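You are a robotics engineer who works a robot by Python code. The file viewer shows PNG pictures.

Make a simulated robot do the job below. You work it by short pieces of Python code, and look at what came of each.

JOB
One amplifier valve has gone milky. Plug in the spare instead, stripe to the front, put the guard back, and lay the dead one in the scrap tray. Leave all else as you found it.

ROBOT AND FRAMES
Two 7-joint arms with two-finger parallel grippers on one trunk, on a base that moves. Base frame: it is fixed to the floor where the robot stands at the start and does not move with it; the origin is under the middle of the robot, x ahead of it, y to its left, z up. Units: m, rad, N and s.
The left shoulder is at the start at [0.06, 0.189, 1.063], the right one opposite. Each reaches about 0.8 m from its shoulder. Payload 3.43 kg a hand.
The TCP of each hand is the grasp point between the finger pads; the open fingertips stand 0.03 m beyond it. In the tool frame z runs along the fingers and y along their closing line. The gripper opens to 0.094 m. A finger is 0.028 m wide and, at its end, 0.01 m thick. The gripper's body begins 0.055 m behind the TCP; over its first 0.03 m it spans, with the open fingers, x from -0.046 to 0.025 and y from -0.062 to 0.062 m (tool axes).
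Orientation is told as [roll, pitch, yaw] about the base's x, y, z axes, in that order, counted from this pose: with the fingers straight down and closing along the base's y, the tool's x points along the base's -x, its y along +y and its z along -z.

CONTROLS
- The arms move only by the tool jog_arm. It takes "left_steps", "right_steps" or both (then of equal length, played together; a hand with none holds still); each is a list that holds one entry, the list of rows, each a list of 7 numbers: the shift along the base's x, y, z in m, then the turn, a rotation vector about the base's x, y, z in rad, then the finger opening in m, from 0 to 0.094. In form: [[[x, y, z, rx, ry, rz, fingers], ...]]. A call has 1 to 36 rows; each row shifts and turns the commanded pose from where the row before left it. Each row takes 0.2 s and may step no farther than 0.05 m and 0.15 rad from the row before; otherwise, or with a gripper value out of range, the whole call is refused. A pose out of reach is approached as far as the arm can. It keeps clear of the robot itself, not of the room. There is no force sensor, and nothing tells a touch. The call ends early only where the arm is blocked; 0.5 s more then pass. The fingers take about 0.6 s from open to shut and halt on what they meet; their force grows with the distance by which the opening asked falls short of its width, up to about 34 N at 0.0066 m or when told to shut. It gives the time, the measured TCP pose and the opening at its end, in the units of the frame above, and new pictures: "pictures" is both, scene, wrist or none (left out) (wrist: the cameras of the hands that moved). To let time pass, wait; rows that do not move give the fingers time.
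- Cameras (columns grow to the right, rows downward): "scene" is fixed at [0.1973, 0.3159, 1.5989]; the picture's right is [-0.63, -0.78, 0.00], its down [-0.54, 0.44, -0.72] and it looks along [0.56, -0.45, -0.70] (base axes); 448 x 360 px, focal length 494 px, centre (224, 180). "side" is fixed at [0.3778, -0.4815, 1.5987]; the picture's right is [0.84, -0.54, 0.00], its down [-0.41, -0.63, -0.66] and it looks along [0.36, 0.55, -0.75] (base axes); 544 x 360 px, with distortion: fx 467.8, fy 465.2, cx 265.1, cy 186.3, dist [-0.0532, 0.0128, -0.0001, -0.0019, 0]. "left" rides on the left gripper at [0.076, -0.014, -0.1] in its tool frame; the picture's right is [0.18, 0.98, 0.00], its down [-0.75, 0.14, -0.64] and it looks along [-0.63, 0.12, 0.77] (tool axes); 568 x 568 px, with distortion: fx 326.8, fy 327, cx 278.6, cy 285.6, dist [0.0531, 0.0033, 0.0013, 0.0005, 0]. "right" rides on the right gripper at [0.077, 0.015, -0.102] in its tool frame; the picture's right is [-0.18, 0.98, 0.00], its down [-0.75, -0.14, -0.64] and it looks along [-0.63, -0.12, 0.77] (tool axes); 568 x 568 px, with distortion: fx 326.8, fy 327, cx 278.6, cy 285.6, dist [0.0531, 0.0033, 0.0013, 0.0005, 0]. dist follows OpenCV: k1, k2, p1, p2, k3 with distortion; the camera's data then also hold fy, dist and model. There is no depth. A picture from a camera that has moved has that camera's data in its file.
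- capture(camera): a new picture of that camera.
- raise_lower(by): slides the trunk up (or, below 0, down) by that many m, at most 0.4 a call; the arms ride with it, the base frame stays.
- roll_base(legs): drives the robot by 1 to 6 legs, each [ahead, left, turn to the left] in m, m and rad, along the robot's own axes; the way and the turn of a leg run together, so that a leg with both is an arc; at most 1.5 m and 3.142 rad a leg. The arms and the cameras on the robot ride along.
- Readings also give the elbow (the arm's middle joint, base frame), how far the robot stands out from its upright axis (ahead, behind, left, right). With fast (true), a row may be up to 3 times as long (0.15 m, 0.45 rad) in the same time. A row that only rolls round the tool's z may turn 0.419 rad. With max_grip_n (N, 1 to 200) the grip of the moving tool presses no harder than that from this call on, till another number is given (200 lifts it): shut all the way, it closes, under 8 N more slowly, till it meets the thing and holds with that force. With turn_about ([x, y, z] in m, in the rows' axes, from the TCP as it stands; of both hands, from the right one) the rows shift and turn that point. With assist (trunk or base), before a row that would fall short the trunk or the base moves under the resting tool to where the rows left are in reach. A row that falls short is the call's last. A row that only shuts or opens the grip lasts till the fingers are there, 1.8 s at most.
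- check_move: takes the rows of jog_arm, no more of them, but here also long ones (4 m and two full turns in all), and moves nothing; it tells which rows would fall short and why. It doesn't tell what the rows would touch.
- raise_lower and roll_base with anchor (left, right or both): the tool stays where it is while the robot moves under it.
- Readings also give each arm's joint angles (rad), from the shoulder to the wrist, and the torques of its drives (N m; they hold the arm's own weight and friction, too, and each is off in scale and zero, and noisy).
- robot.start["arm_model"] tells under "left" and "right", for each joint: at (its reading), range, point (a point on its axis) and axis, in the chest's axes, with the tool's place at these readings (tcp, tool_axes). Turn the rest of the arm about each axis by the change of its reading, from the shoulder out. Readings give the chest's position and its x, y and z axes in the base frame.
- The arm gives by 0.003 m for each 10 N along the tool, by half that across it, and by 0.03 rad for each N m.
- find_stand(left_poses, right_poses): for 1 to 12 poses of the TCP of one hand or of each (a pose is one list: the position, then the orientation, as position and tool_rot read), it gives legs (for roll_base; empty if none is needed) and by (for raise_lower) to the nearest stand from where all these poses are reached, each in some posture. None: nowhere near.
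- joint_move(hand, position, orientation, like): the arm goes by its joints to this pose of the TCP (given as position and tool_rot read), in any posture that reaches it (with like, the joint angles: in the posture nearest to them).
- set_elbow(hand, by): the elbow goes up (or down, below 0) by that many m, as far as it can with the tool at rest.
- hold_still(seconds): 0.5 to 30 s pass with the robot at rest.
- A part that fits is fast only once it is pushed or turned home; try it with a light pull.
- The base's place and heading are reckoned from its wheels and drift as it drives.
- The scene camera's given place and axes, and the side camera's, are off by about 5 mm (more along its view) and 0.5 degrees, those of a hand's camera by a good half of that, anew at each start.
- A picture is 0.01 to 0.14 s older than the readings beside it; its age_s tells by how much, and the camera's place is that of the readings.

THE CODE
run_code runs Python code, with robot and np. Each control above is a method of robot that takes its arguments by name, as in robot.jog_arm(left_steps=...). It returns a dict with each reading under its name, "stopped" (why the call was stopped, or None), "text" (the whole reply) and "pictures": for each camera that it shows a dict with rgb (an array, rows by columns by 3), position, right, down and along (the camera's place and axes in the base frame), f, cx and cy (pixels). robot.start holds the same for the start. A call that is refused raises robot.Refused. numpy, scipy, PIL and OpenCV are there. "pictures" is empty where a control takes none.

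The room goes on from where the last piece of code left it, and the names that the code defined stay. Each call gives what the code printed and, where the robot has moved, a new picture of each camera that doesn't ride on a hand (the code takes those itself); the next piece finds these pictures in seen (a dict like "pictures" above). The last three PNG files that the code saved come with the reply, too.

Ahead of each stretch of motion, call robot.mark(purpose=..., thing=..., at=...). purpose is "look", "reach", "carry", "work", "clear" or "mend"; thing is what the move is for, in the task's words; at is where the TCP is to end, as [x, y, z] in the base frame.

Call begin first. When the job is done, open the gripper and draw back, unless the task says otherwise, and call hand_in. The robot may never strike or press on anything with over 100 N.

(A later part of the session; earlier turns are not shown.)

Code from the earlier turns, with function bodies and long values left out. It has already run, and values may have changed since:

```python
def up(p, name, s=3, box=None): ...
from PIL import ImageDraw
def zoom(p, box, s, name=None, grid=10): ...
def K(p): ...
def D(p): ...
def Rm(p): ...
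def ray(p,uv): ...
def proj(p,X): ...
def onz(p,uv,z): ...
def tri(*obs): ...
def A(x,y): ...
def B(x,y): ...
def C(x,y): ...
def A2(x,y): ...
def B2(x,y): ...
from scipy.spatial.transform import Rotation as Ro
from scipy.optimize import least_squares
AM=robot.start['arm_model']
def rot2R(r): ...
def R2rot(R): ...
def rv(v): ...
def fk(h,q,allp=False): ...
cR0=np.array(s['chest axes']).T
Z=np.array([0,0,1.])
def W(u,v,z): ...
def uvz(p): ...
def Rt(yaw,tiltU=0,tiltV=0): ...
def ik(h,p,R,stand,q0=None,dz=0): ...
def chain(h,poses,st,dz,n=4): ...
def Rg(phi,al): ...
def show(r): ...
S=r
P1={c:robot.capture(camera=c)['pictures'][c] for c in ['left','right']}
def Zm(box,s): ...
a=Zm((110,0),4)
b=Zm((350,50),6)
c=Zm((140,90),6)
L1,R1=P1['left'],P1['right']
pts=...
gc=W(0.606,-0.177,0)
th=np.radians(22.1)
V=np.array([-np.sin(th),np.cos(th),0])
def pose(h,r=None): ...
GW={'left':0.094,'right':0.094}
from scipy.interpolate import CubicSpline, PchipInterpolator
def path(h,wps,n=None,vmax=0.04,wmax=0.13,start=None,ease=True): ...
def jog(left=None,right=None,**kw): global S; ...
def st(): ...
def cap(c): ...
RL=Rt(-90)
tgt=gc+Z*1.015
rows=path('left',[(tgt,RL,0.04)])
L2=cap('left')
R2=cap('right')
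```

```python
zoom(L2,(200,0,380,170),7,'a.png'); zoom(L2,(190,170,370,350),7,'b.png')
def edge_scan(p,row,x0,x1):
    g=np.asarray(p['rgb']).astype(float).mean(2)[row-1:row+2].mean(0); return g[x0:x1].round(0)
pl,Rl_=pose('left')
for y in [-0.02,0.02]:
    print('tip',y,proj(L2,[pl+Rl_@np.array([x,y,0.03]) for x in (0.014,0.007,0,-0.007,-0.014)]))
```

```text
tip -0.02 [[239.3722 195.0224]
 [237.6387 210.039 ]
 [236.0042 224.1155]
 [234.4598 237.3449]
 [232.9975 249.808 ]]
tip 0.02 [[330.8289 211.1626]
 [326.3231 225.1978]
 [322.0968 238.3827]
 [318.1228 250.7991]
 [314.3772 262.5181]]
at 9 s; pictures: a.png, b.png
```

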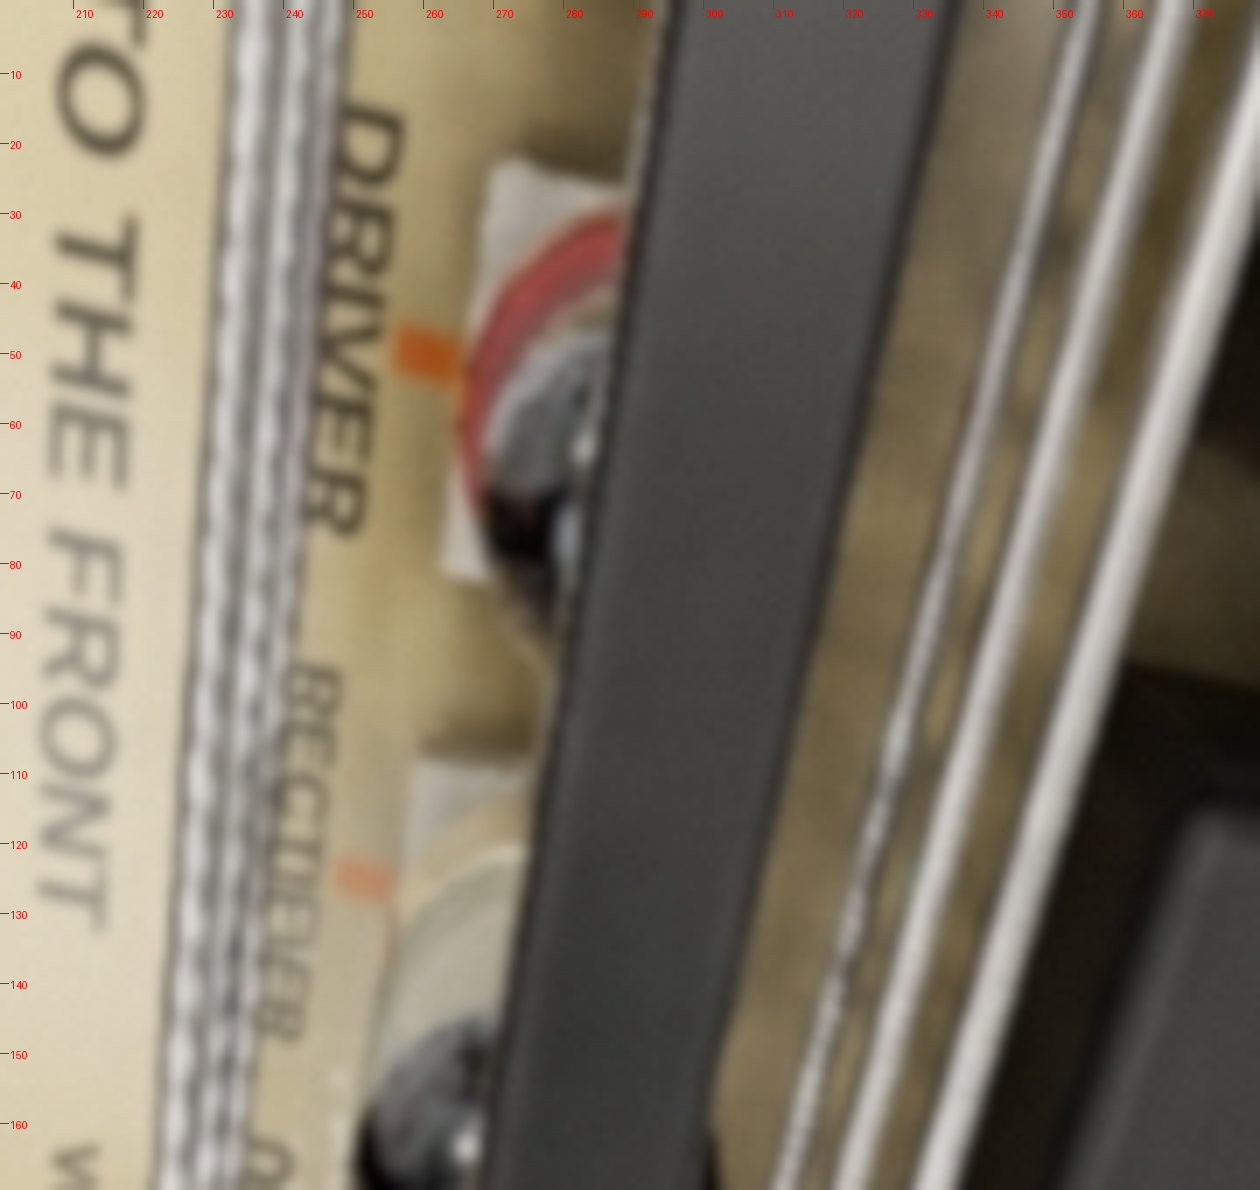

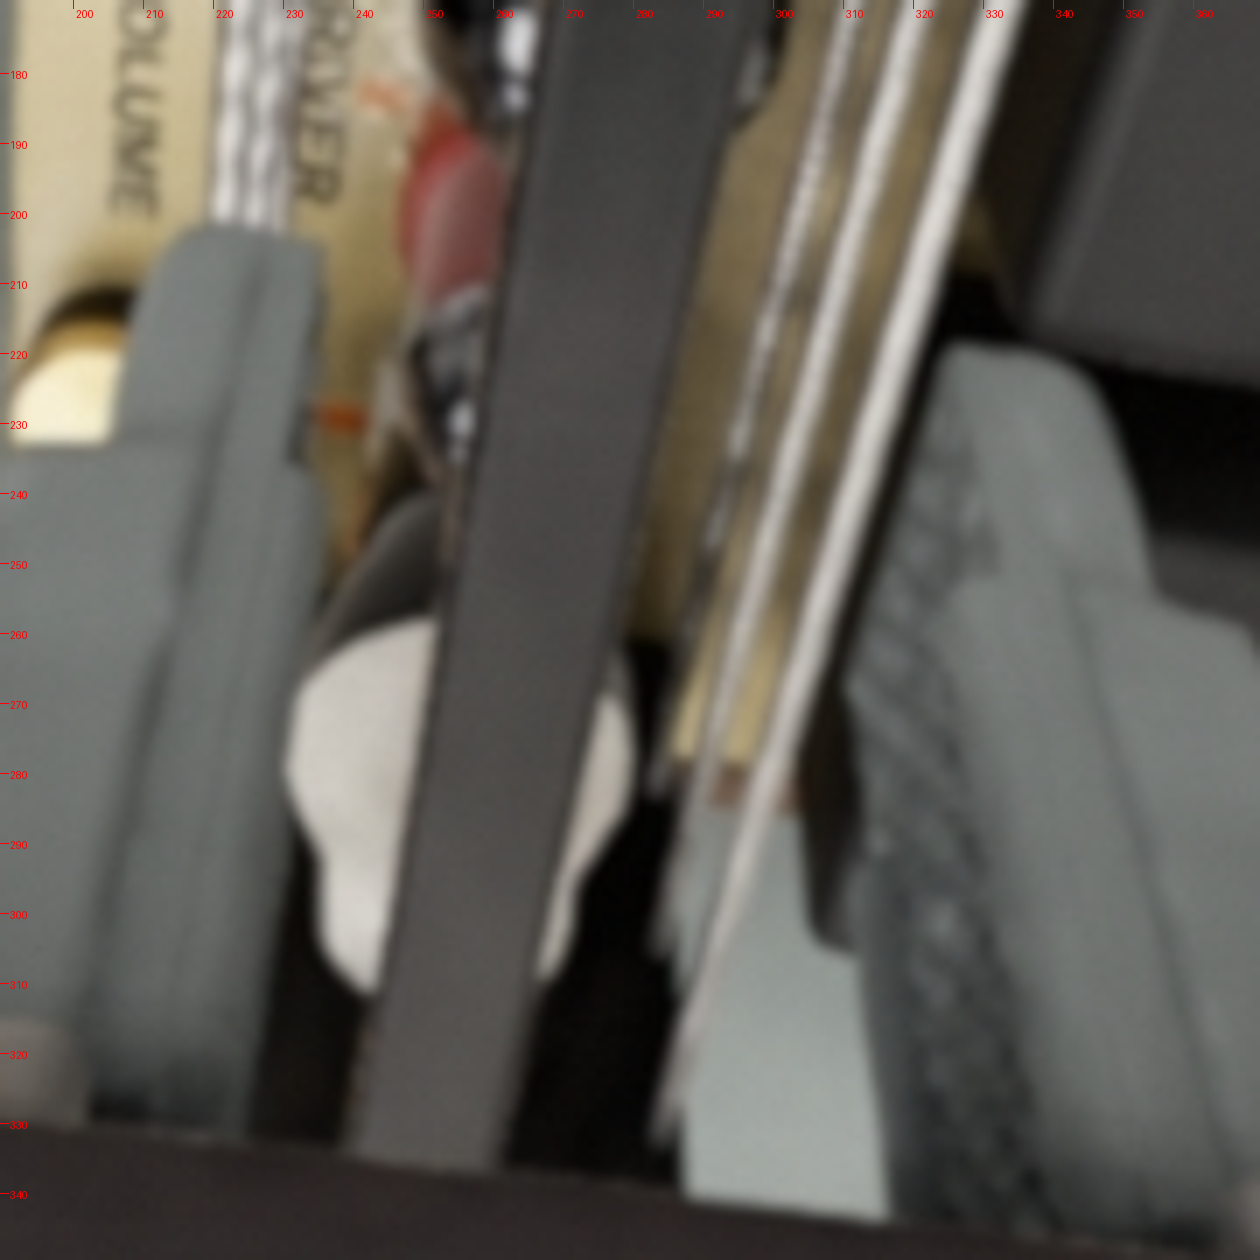

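```python
a2=Zm((200,0),7); b2=Zm((190,170),7)
for k,v in {'m2':[(L1,a(944,404)),(L2,a2(428,354))],'m3':[(L1,a(767,367)),(L2,a2(366,880))],'m4':[(L1,a(579,326)),(L2,b2(381,98))],'m5':[(L1,a(386,284)),(L2,b2(342,419))]}.items():
    X,e=tri(*v); print(k,uvz(X),e)
eL=[a2(668,10),a2(600,400),a2(528,830),b2(518,150),b2(420,720),b2(352,1140)]
eR=[a2(961,10),a2(866,400),a2(762,830),b2(728,150),b2(590,720),b2(503,1160)]
for z in [0.950,0.956]:
    print(z,np.array([uvz(onz(L2,q,z))[:2] for q in eL]).T,np.array([uvz(onz(L2,q,z))[:2] for q in eR]).T,sep='\n')
    print('L1',[uvz(onz(L1,a(*q),z))[:2] for q in [(107,459),(112,543),(1398,708),(1360,771)]])
print(uvz(L2['position']))
```

```text
m2 [ 0.5783 -0.1354  0.8243] [[0.5, -0.6], [0.7, 0.8]]
m3 [ 0.5783 -0.1846  0.824 ] [[0.5, -0.7], [0.7, 0.7]]
m4 [ 0.578  -0.2351  0.8231] [[0.7, -1.2], [1.2, 0.9]]
m5 [ 0.5782 -0.2852  0.8216] [[0.8, -1.8], [1.4, 1.0]]
0.95
[[ 0.5921  0.5918  0.5916  0.5917  0.5912  0.5913]
 [-0.1068 -0.1235 -0.1462 -0.1815 -0.2369 -0.2947]]
[[ 0.6074  0.6071  0.6066  0.6073  0.6065  0.6076]
 [-0.1041 -0.1207 -0.1435 -0.1785 -0.234  -0.2949]]
L1 [array([ 0.5981, -0.317 ]), array([ 0.6133, -0.3177]), array([ 0.5983, -0.0486]), array([ 0.6127, -0.0491])]
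0.956
[[ 0.5919  0.5916  0.5914  0.5915  0.5911  0.5911]
 [-0.1068 -0.1229 -0.1448 -0.1788 -0.2322 -0.2879]]
[[ 0.6067  0.6063  0.6058  0.6065  0.6057  0.6069]
 [-0.1042 -0.1202 -0.1422 -0.176  -0.2295 -0.2881]]
L1 [array([ 0.5963, -0.3149]), array([ 0.6112, -0.3156]), array([ 0.5966, -0.0523]), array([ 0.6106, -0.0528])]
[ 0.5866 -0.1077  1.115 ]
at 9 s; pictures: none, as the robot has not moved
```

```python
d=W(-0.0004,0,-0.0497)
rows=[[*(d*k),0,0,0,w] for k,w in [(0.3,0.034),(0.45,0.03),(0.25,0.028)]]+[[0,0,0,0,0,0,0.0]]
jog(left=rows)
G_grip=pose('left')
L3=cap('left'); R3=cap('right'); up(L3,'a.png',2); zoom(R3,(350,50,568,260),6,'b.png')
```

```text
stopped None t 10.4
left uvz [ 0.5997 -0.1823  0.9644] rot [-0.001, -0.002, -1.188] w 0.0157 q [-0.122, 0.386, 0.382, 1.927, 0.005, 0.449, -1.452] tau [0.56, -13.09, -7.91, -2.49, 0.35, -0.2, -0.24]
right uvz [ 0.5231 -0.46    1.1248] rot [0.004, 0.0, 0.383] w 0.0939 q [-0.213, -0.113, 0.244, 2.117, 0.005, 0.892, 0.209] tau [0.15, -5.48, -6.45, -4.73, 0.03, 0.03, 0.01]
at 10 s; pictures: scene, side, a.png, b.png
```

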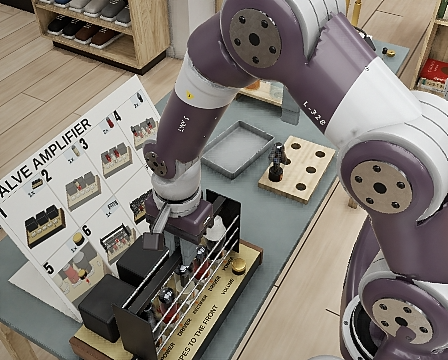

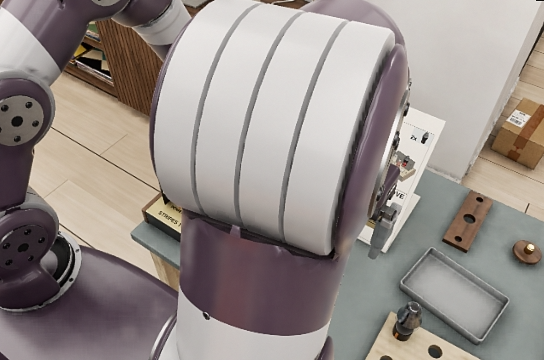

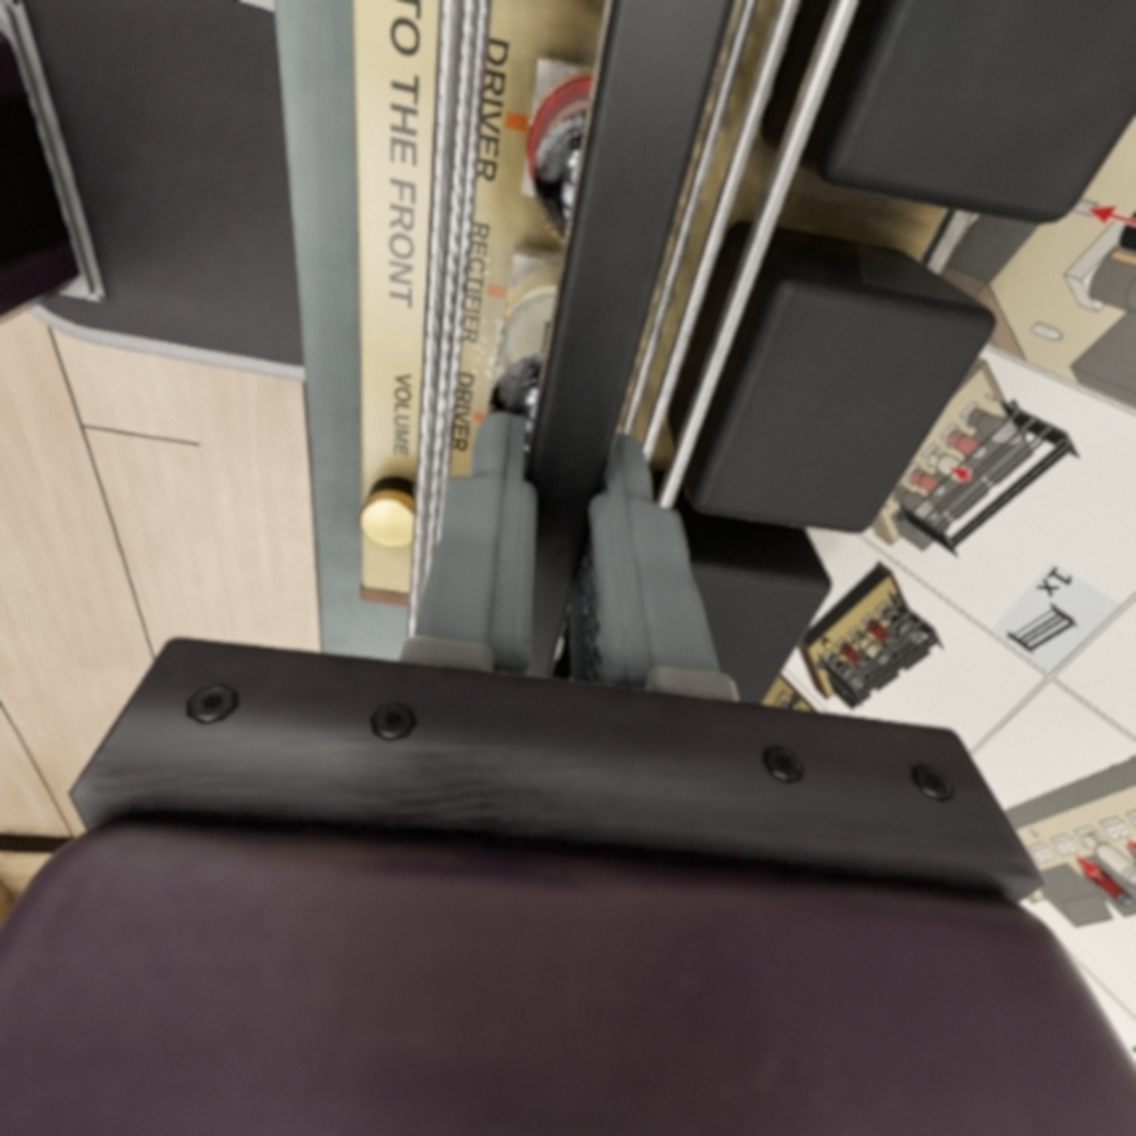

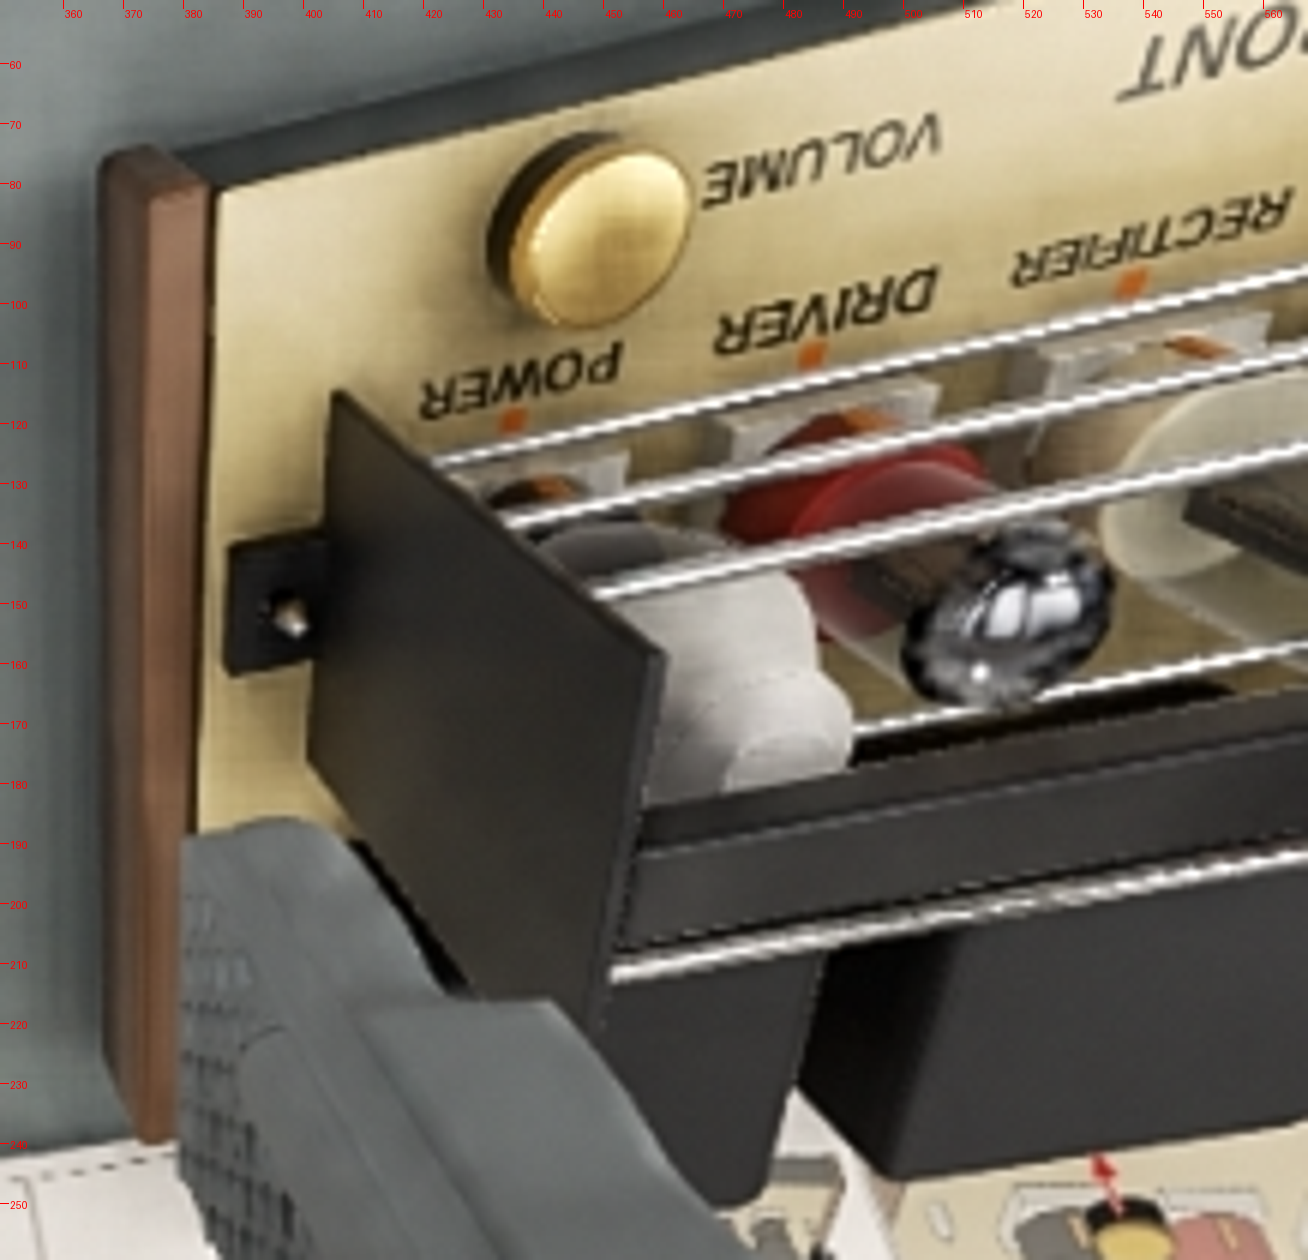

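```python
SC3=seen['scene']
robot.mark(purpose='carry',thing='guard',at=W(0.58,0.02,1.11).tolist())
jog(left=[[0,0,dz,0,0,0,0] for dz in (0.004,0.008,0.012,0.011)])
L4=cap('left'); R4=cap('right'); up(L4,'a.png',2); zoom(R4,(350,50,568,260),6,'b.png')
```

```text
stopped None t 11.8
left uvz [ 0.5994 -0.183   1.0009] rot [0.0, 0.0, -1.187] w 0.0157 q [-0.126, 0.307, 0.337, 1.946, -0.002, 0.55, -1.442] tau [0.57, -13.22, -8.78, -3.58, 0.01, -0.12, -0.19]
right uvz [ 0.5236 -0.46    1.1248] rot [0.004, 0.0, 0.383] w 0.0939 q [-0.213, -0.113, 0.244, 2.117, 0.005, 0.892, 0.209] tau [0.07, -5.61, -6.26, -4.48, 0.02, 0.0, -0.01]
at 12 s; pictures: scene, side, a.png, b.png
```

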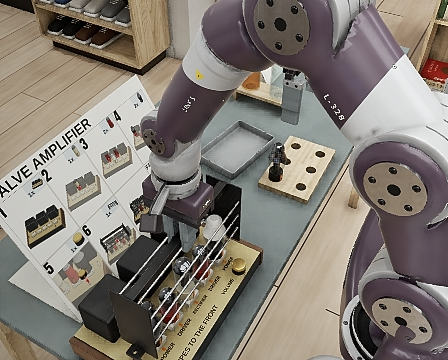

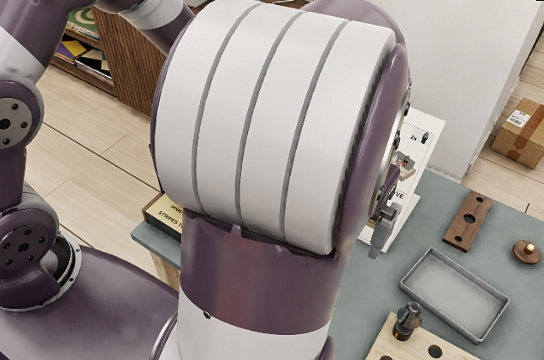

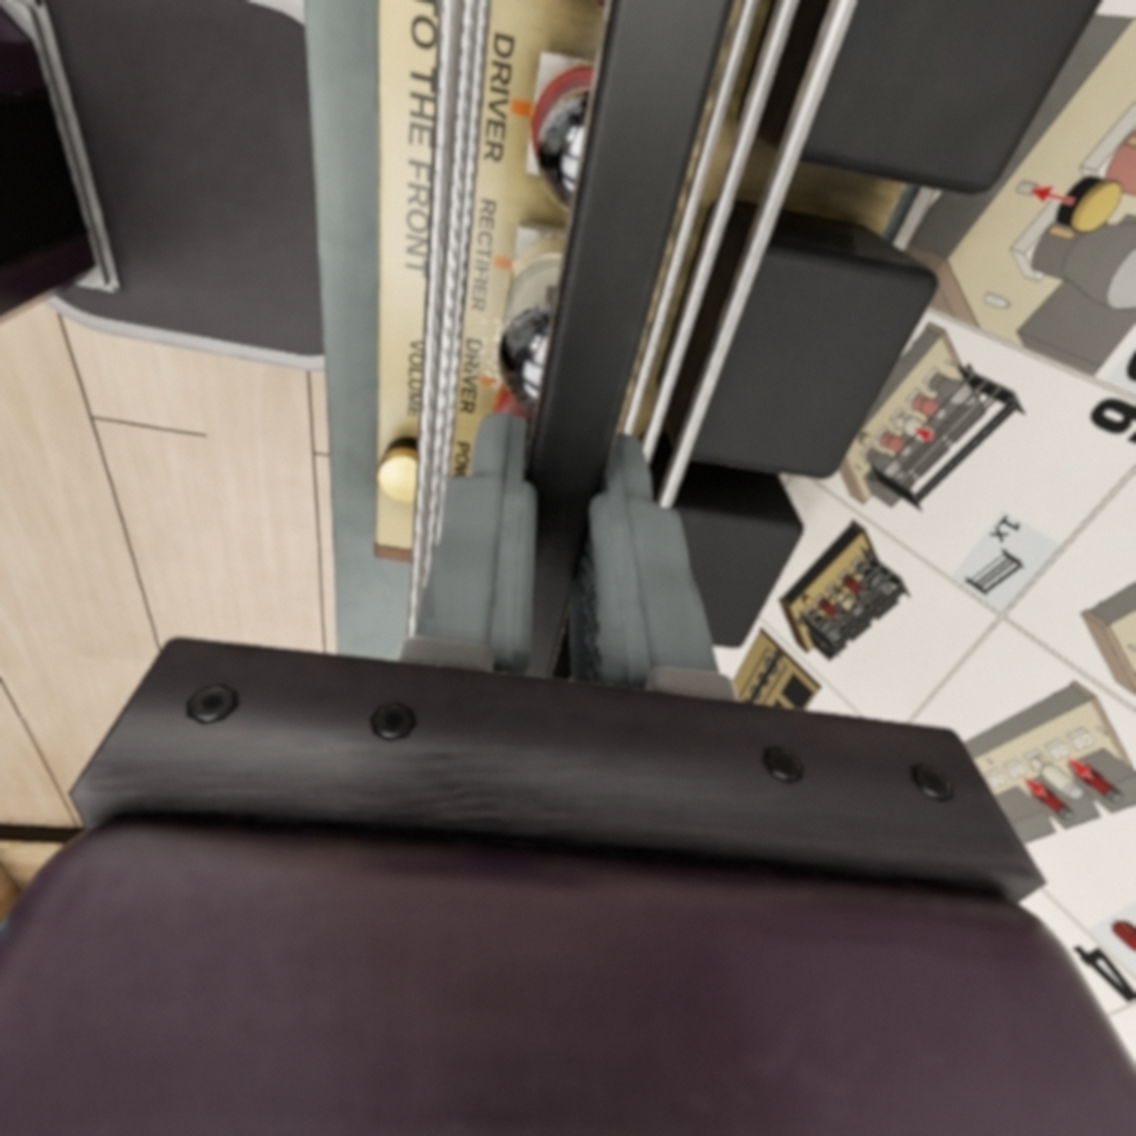

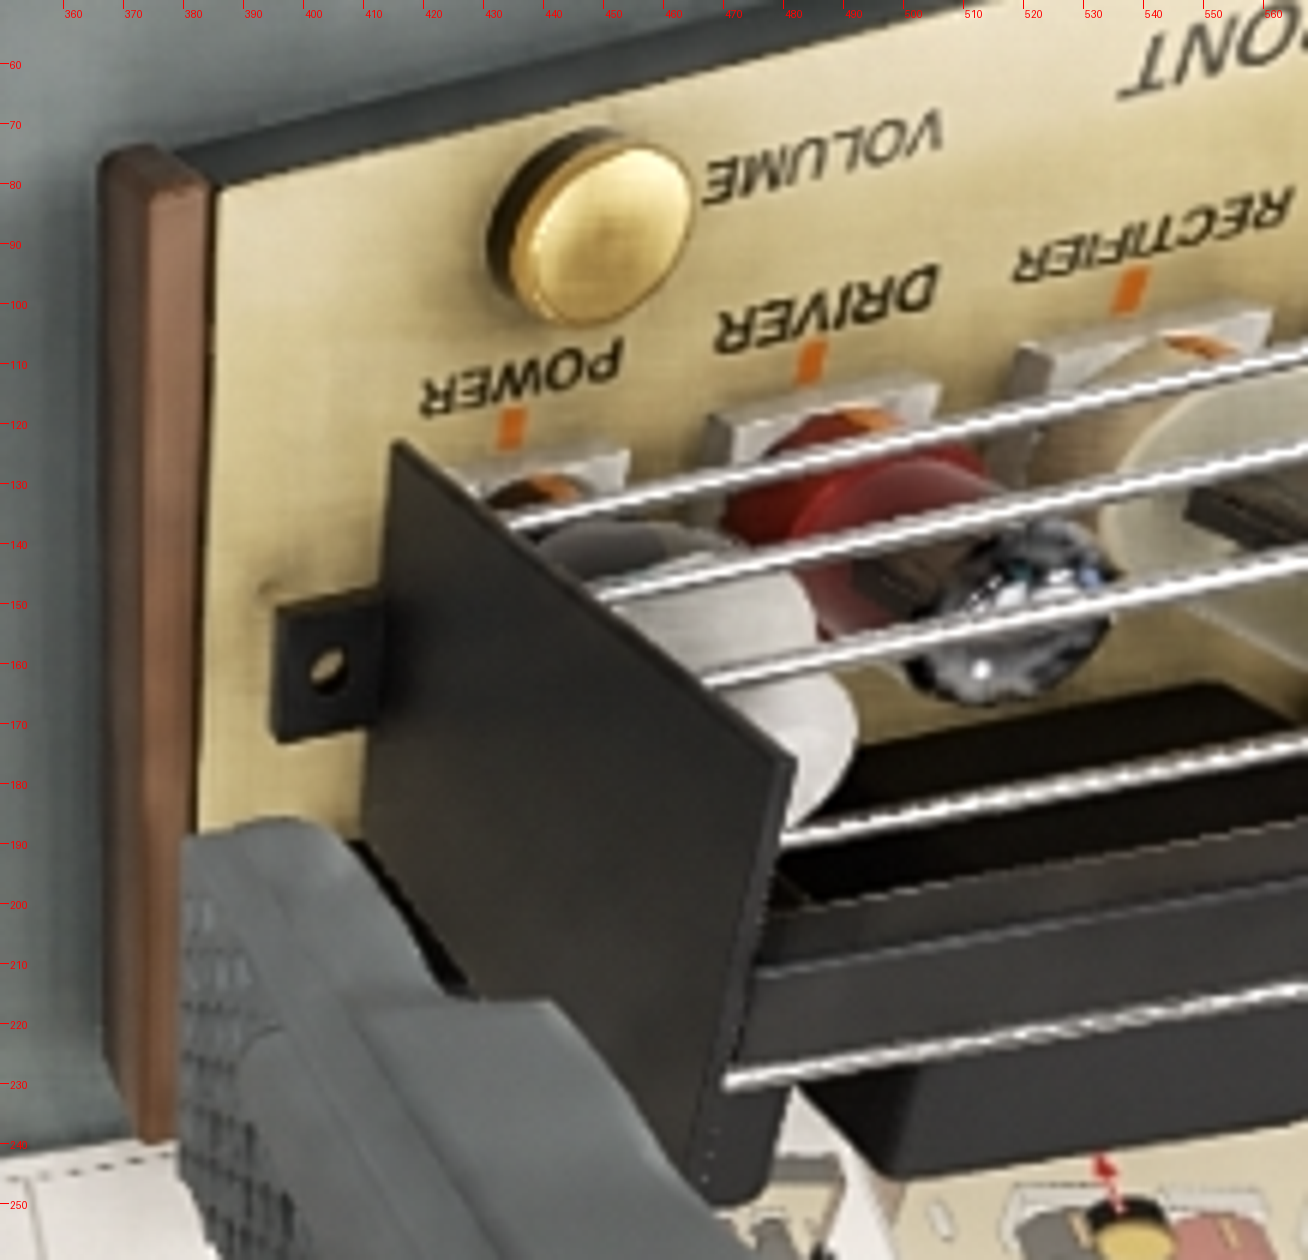

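```python
G_35=pose('left'); SC4=seen['scene']
p0,Rr=pose('left')
rows=path('left',[(p0+Z*0.085,Rr,0),(p0+Z*0.112+V*0.012,Rr,0),(p0+Z*0.117+V*0.06,Rr,0),(p0+Z*0.117+V*0.16,Rr,0)],vmax=0.033)
print(np.array([uvz(x) for x in p0+np.cumsum(np.array(rows)[:,:3],0)]))
ck=robot.check_move(left_steps=[rows]); print(ck['text'])
def fkw(h,q,r=None,allp=False):
    r=r or S; cp=np.array(r['chest position']); cR=np.array(r['chest axes']).T
    o=fk(h,q,allp); return (cp+cR@o[0],cR@o[1])+((cp+o[2]@cR.T,) if allp else ())
for h in ['left','right']:
    p,R=fkw(h,S[h+'_joint angles']); print(h,p-S[h+'_position'],R2rot(R)-S[h+'_tool_rot'])
if 'every row' in ck['text']:
    G_rows=rows
    jog(left=rows)
    R5=cap('right'); L5=cap('left'); zoom(R5,(350,50,568,260),6,'b.png'); up(L5,'a.png',2)
```

```text
[[ 0.5994 -0.183   1.0204]
 [ 0.5994 -0.183   1.0546]
 [ 0.5994 -0.183   1.0873]
 [ 0.5994 -0.1672  1.114 ]
 [ 0.5994 -0.1321  1.1177]
 [ 0.5994 -0.0977  1.1179]
 [ 0.5994 -0.0638  1.1179]
 [ 0.5994 -0.0367  1.1179]
 [ 0.5994 -0.023   1.1179]]
every row is in reach
left [-0.0154  0.0044 -0.0015] [ 0.0153 -0.011  -0.0009]
right [-0.0189  0.0049 -0.0003] [-0.0116 -0.0144 -0.0001]
stopped None t 14.6
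left uvz [ 0.5997 -0.0223  1.1156] rot [0.0, 0.0, -1.186] w 0.0157 q [0.332, 0.192, 0.175, 1.831, 0.0, 0.944, -1.899] tau [0.45, -13.11, -9.15, -4.75, 0.02, -0.06, -0.19]
right uvz [ 0.5231 -0.4591  1.1246] rot [0.004, 0.0, 0.383] w 0.0939 q [-0.213, -0.113, 0.244, 2.117, 0.005, 0.892, 0.209] tau [0.17, -5.75, -6.55, -4.68, 0.03, 0.03, 0.02]
at 15 s; pictures: scene, side, b.png, a.png
```

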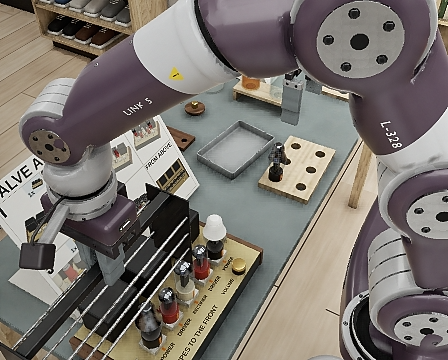

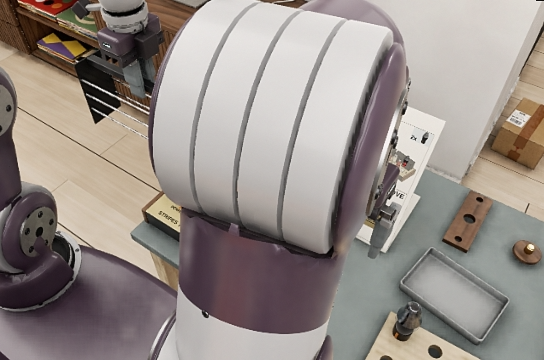

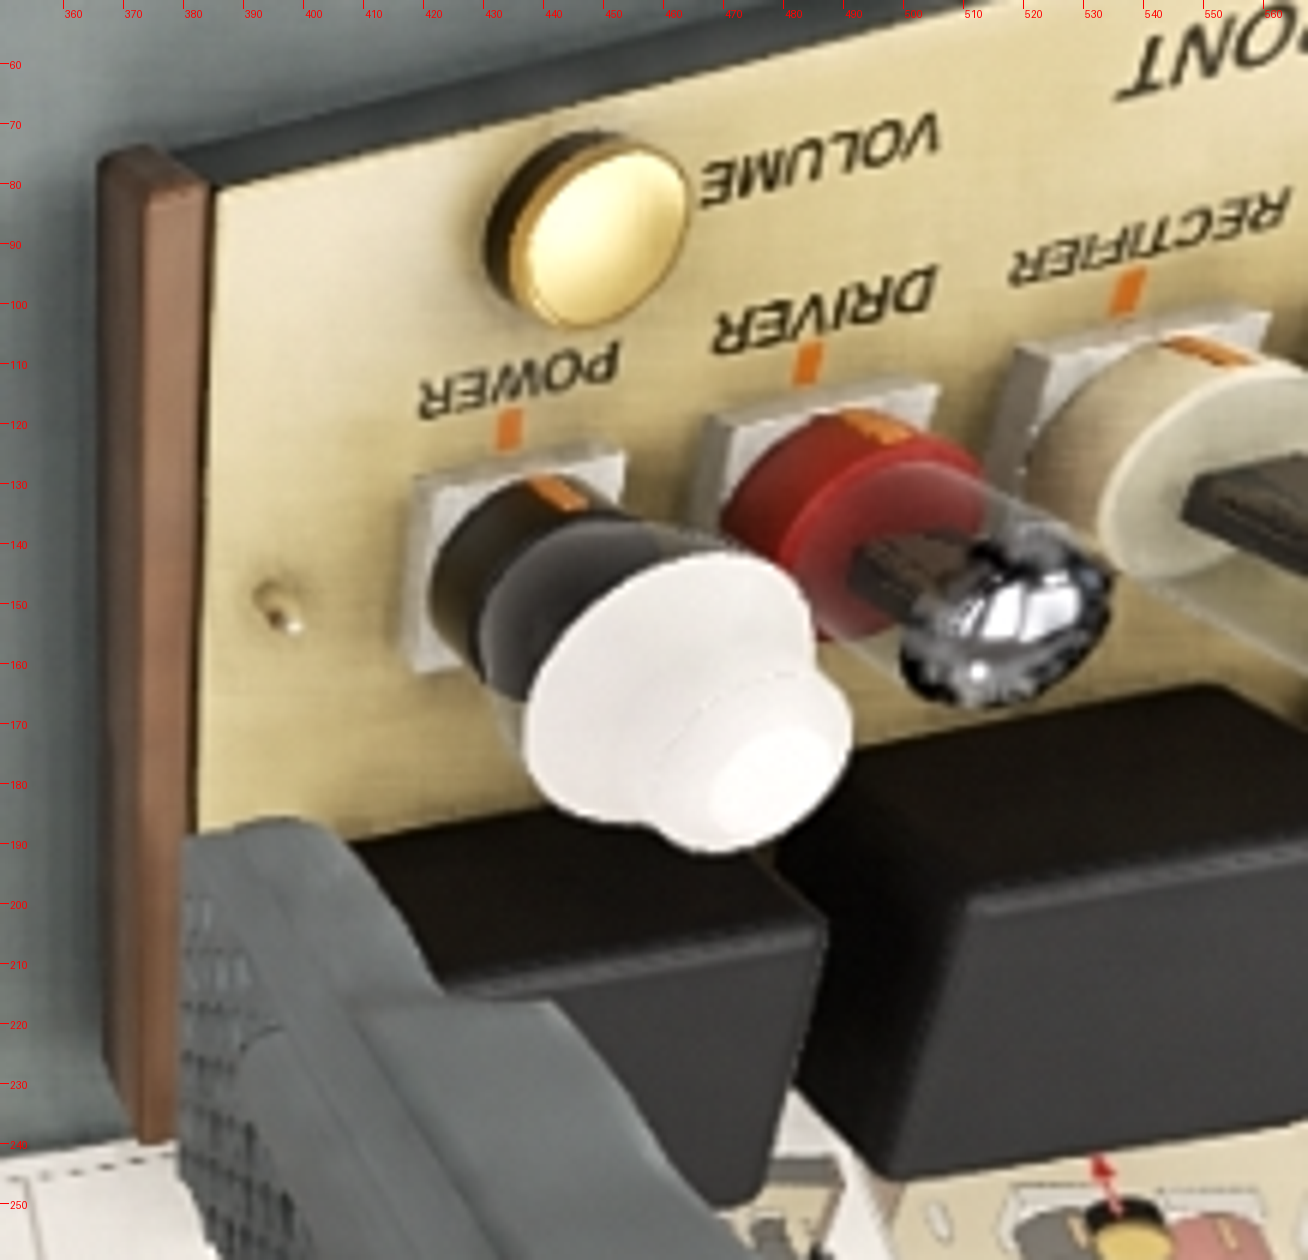

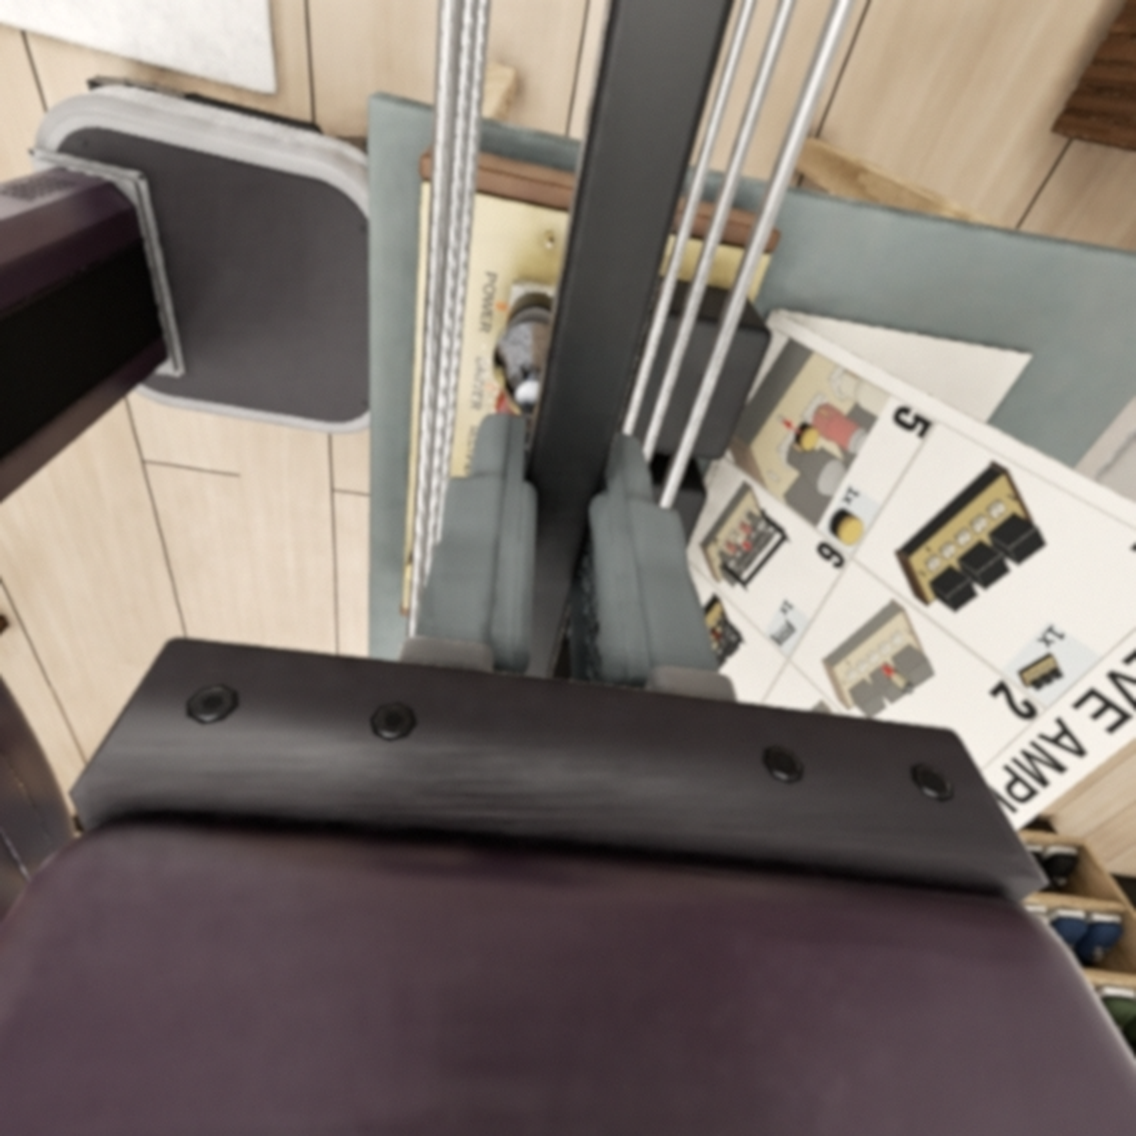

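```python
SC5=seen['scene']
for z in [0.820,0.824]:
    print(z,[uvz(onz(R5,b(*q),z))[:2] for q in [(420,482),(626,455),(416,672),(722,424),(941,385),(1028,357),(1271,314)]])
print('marks',[uvz(onz(R5,b(*q),0.812))[:2] for q in [(509,430),(807,363),(1127,293)]],'pin',uvz(onz(R5,b(268,597),0.812)))
def onaxis(p,uv,c):
    o,d=ray(p,uv); t=((c[:2]-o[:2])@d[:2])/(d[:2]@d[:2]); X=o+t*d; return X[2], np.cross(d[:2],c[:2]-o[:2])/np.linalg.norm(d[:2])
c0=W(0.600,-0.288,0)
for n,q in dict(top=(775,787),bulb=(668,688),basetop=(590,622)).items(): print(n,onaxis(R5,b(*q),c0))
def circ(c,r,z,n=72,ax=None):
    t=np.linspace(0,2*np.pi,n); return np.c_[c[0]+r*np.cos(t),c[1]+r*np.sin(t),np.full(n,z)]
def overlay(p,box,s,curves,name,grid=10):
    im=zoom(p,box,s,None,grid); d=ImageDraw.Draw(im)
    for X in curves:
        q=(proj(p,X)-np.array(box[:2])+0.5)*s
        if len(q)==1: x,y=q[0]; d.line([(x-6,y),(x+6,y)],fill=(0,255,0)); d.line([(x,y-6),(x,y+6)],fill=(0,255,0))
        else: d.line([tuple(x) for x in q],fill=(0,255,0))
    im.save(name)
prof=[(0.0165,0.0),(0.0165,0.027),(0.021,0.066),(0.014,0.088),(0.014,0.102),(0.009,0.108)]
overlay(R5,(400,110,510,210),11,[circ(c0,r,0.822+h) for r,h in prof],'a.png')
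zoom(SC5,(180,200,250,290),11,'b.png')
```

```text
0.82 [array([ 0.5828, -0.3074]), array([ 0.586 , -0.2706]), array([ 0.6193, -0.3047]), array([ 0.5842, -0.2545]), array([ 0.5858, -0.2178]), array([ 0.5844, -0.2042]), array([ 0.5864, -0.1659])]
0.824 [array([ 0.5815, -0.3088]), array([ 0.5846, -0.2723]), array([ 0.6176, -0.3061]), array([ 0.5828, -0.2564]), array([ 0.5845, -0.22  ]), array([ 0.583 , -0.2066]), array([ 0.585 , -0.1687])]
marks [array([ 0.5796, -0.2892]), array([ 0.5795, -0.2377]), array([ 0.58  , -0.1857])] pin [ 0.6014 -0.3321  0.812 ]
top (np.float64(0.9300265333329878), np.float64(0.0016419637529846958))
bulb (np.float64(0.890311919551916), np.float64(0.0007339167556765644))
basetop (np.float64(0.8574462967678602), np.float64(0.0007022481089802051))
at 15 s; pictures: a.png, b.png
```

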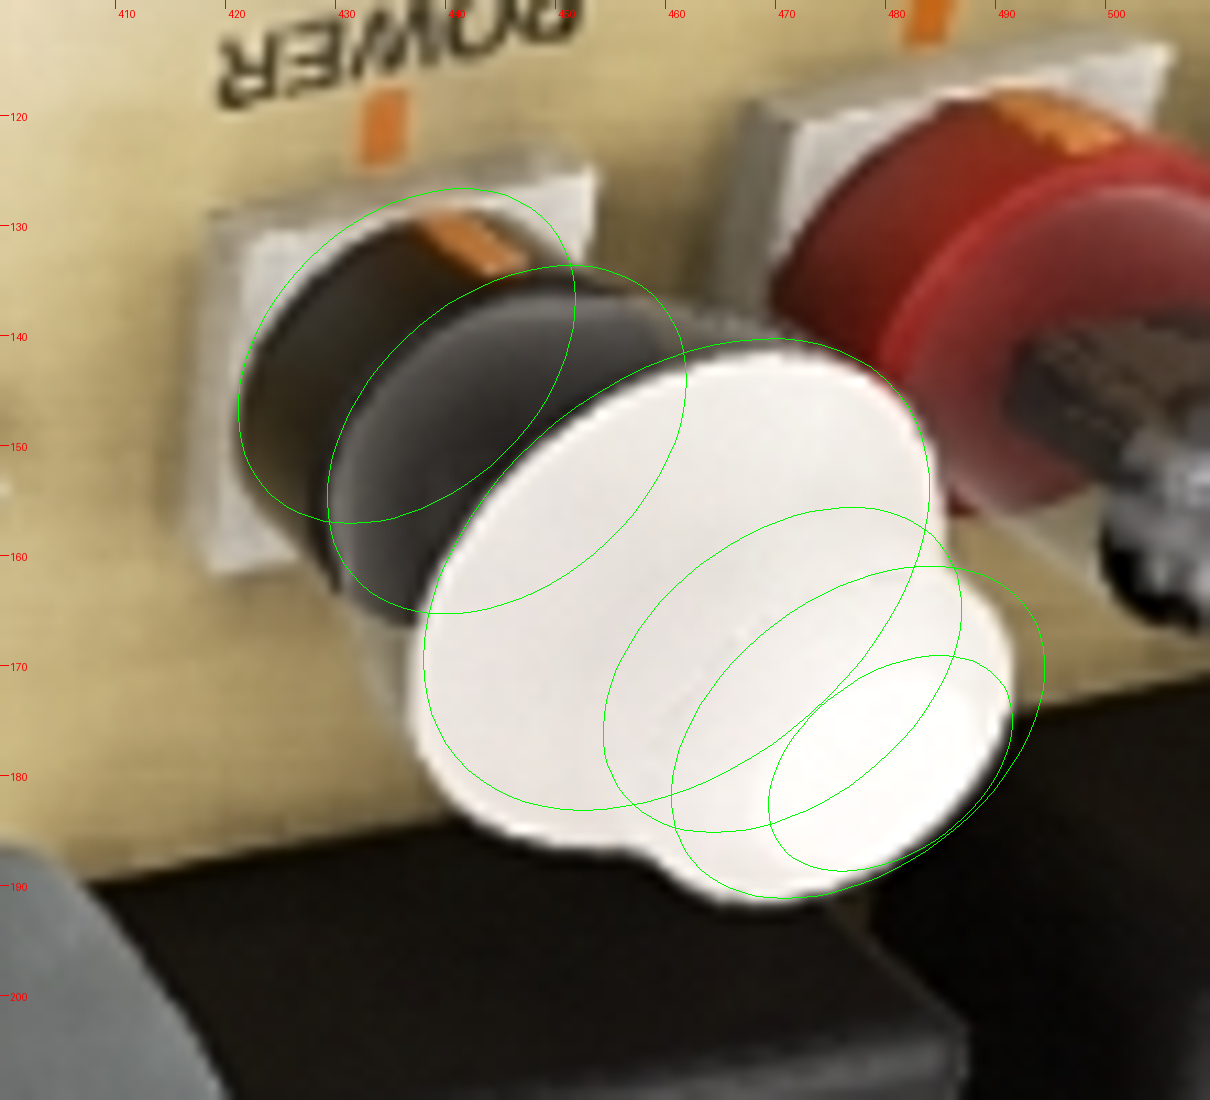

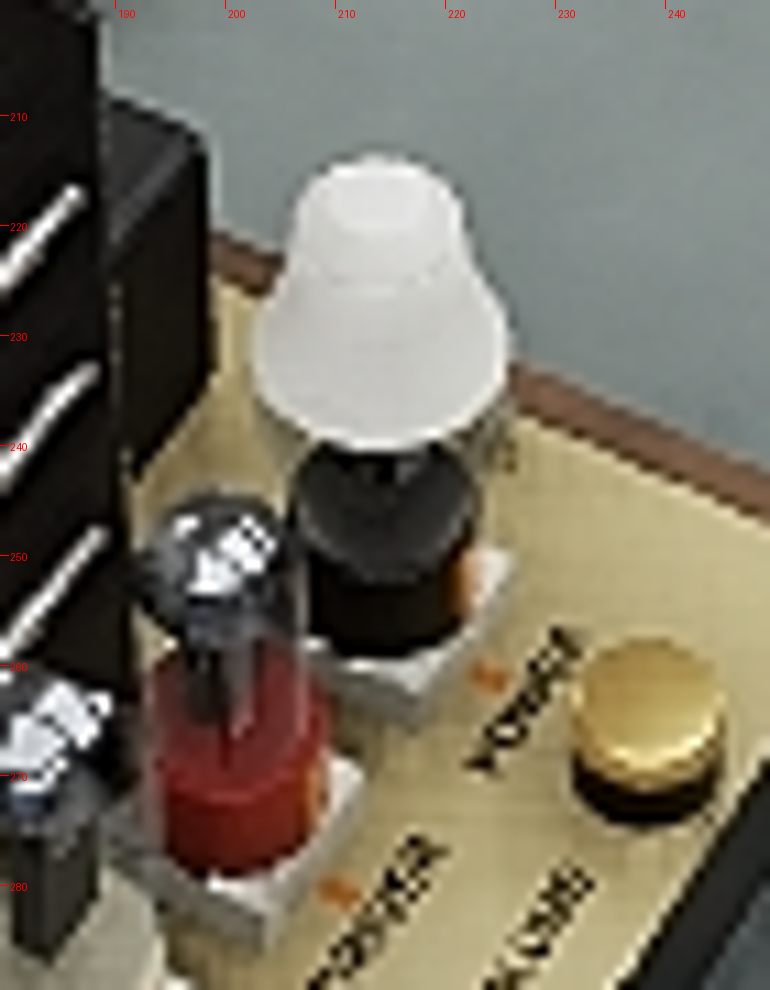

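```python
OFF=np.zeros(3)
def fkw(h,q,r=None,allp=False):
    r=r or S; cp=np.array(r['chest position']); cR=np.array(r['chest axes']).T
    o=fk(h,q,allp); return (cp+cR@(cR0@o[0]+OFF),cR@cR0@o[1])+((cp+(o[2]@cR0.T+OFF)@cR.T,) if allp else ())
cR=np.array(S['chest axes']).T
ds=[]
for h in ['left','right']:
    p,R=fkw(h,S[h+'_joint angles']); ds.append(cR.T@(S[h+'_position']-p)); print(h,ds[-1],R2rot(R)-S[h+'_tool_rot'])
OFF=np.mean(ds,0)
def ikw(h,p,R,q0,wq=0.03):
    rg=np.array(AM[h]['range']); q0=np.clip(q0,rg[:,0]+1e-3,rg[:,1]-1e-3)
    def f(q):
        a,b_=fkw(h,q); return np.r_[(a-p)*100,Ro.from_matrix(b_@R.T).as_rotvec()*30,(q-q0)*wq, 0.5*np.maximum(0,0.15-np.minimum(q-rg[:,0],rg[:,1]-q))]
    r=least_squares(f,q0,bounds=(rg[:,0],rg[:,1])); return r.x, round(np.linalg.norm(r.fun[:6]),2)
Mc=W(0.6015,-0.2885,0.889); Sc=W(0.605,-0.586,0.84)
for al,phi in [(50,-120),(55,-120),(55,-125)]:
    print(al,phi)
    Ra=Rg(phi,al); Rs=Rg(phi-10,al); Rl=Rg(-92,al-90)
    m=Mc-0.014*Ra[:,2]; sp=Sc-0.014*Rs[:,2]
    for n,p,R,q0 in [('pre',m-0.08*Ra[:,2],Ra,[-.3,.5,.4,2.1,-.7,-.7,0]),('m',m,Ra,[-.4,.7,.4,2.0,-.7,-.7,0]),('m up',m+.05*Z,Ra,[-.4,.6,.4,2.1,-.7,-.7,0]),
        ('lay up',W(.738,-.62,.86),Rl,[-.1,1.2,0,1.3,-.9,.9,-.6]),('lay',W(.738,-.62,.795),Rl,[-.1,1.4,0,1.3,-.9,.9,-.6]),
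        ('sp pre',sp-0.08*Rs[:,2],Rs,[.7,.7,.4,2.1,-1.4,-.9,-.2]),('sp',sp,Rs,[.6,.8,.4,2.0,-1.2,-.9,-.2]),('sp up',sp+.1*Z,Rs,[.6,.6,.4,2.1,-1.2,-.9,-.2])]:
        q,e=ikw('right',p,R,np.array(q0)); print('  ',n,q.round(2),e,'elbow',uvz(fkw('right',q,allp=True)[2][3]))
```

```text
left [ 0.0168 -0.0111  0.003 ] [-0.0015 -0.0009  0.001 ]
right [ 0.0171 -0.0115  0.0044] [-0.0006  0.0004 -0.0001]
50 -120
   pre [-0.13  0.49  0.53  2.24 -0.85 -0.95 -0.12] 0.0 elbow [ 0.4856 -0.4869  1.3539]
   m [-0.31  0.72  0.49  2.03 -0.69 -0.95 -0.09] 0.0 elbow [ 0.5125 -0.4353  1.3024]
   m up [-0.31  0.57  0.43  2.14 -0.74 -0.88 -0.01] 0.0 elbow [ 0.4862 -0.4437  1.3504]
   lay up [-0.06  1.32 -0.16  1.42 -0.96  0.9  -0.73] 0.0 elbow [ 0.5721 -0.498   1.2296]
   lay [-0.06  1.51 -0.16  1.27 -0.98  0.88 -0.69] 0.0 elbow [ 0.5794 -0.4975  1.1703]
   sp pre [ 0.89  0.84  0.31  1.98 -1.78 -0.88  0.02] 0.0 elbow [ 0.4332 -0.7305  1.302 ]
   sp [ 0.69  0.98  0.35  1.88 -1.51 -0.88 -0.09] 0.0 elbow [ 0.4852 -0.7041  1.253 ]
   sp up [ 0.69  0.67  0.3   2.07 -1.65 -0.88  0.13] 0.0 elbow [ 0.4507 -0.6753  1.3466]
55 -120
   pre [-0.07  0.54  0.59  2.21 -0.88 -1.08 -0.19] 0.0 elbow [ 0.4989 -0.4991  1.3325]
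   m [-0.28  0.76  0.53  2.01 -0.7  -1.08 -0.12] 0.0 elbow [ 0.5198 -0.4415  1.2872]
   m up [-0.28  0.6   0.48  2.13 -0.74 -1.01 -0.05] 0.0 elbow [ 0.4954 -0.4484  1.3368]
   lay up [-0.03  1.25 -0.07  1.4  -0.89  0.83 -0.8 ] 0.0 elbow [ 0.5696 -0.5072  1.239 ]
   lay [-0.03  1.42 -0.03  1.24 -0.92  0.8  -0.76] 0.0 elbow [ 0.5781 -0.507   1.1807]
   sp pre [ 0.93  0.9   0.32  1.93 -1.81 -0.96 -0.  ] 0.0 elbow [ 0.4278 -0.7459  1.282 ]
   sp [ 0.73  1.03  0.36  1.84 -1.55 -0.96 -0.1 ] 0.0 elbow [ 0.481  -0.7151  1.238 ]
   sp up [ 0.73  0.71  0.32  2.04 -1.65 -0.97  0.08] 0.0 elbow [ 0.4508 -0.6879  1.3331]
55 -125
   pre [-0.14  0.51  0.65  2.23 -0.73 -1.14 -0.2 ] 0.0 elbow [ 0.4941 -0.4846  1.3311]
   m [-0.33  0.74  0.56  2.03 -0.57 -1.12 -0.12] 0.0 elbow [ 0.5145 -0.43    1.2868]
   m up [-0.33  0.58  0.51  2.15 -0.6  -1.04 -0.06] 0.0 elbow [ 0.4899 -0.4383  1.3371]
   lay up [-0.03  1.25 -0.07  1.4  -0.89  0.83 -0.8 ] 0.0 elbow [ 0.5696 -0.5072  1.239 ]
   lay [-0.03  1.42 -0.03  1.24 -0.92  0.8  -0.76] 0.0 elbow [ 0.5781 -0.507   1.1807]
   sp pre [ 0.95  0.87  0.36  1.98 -1.69 -0.95 -0.08] 0.0 elbow [ 0.423  -0.746   1.2837]
   sp [ 0.73  1.01  0.4   1.87 -1.43 -0.97 -0.16] 0.0 elbow [ 0.4797 -0.7137  1.2383]
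   sp up [ 0.73  0.69  0.35  2.09 -1.53 -0.96  0.02] 0.0 elbow [ 0.4486 -0.6858  1.3353]
at 15 s; pictures: none, as the robot has not moved
```

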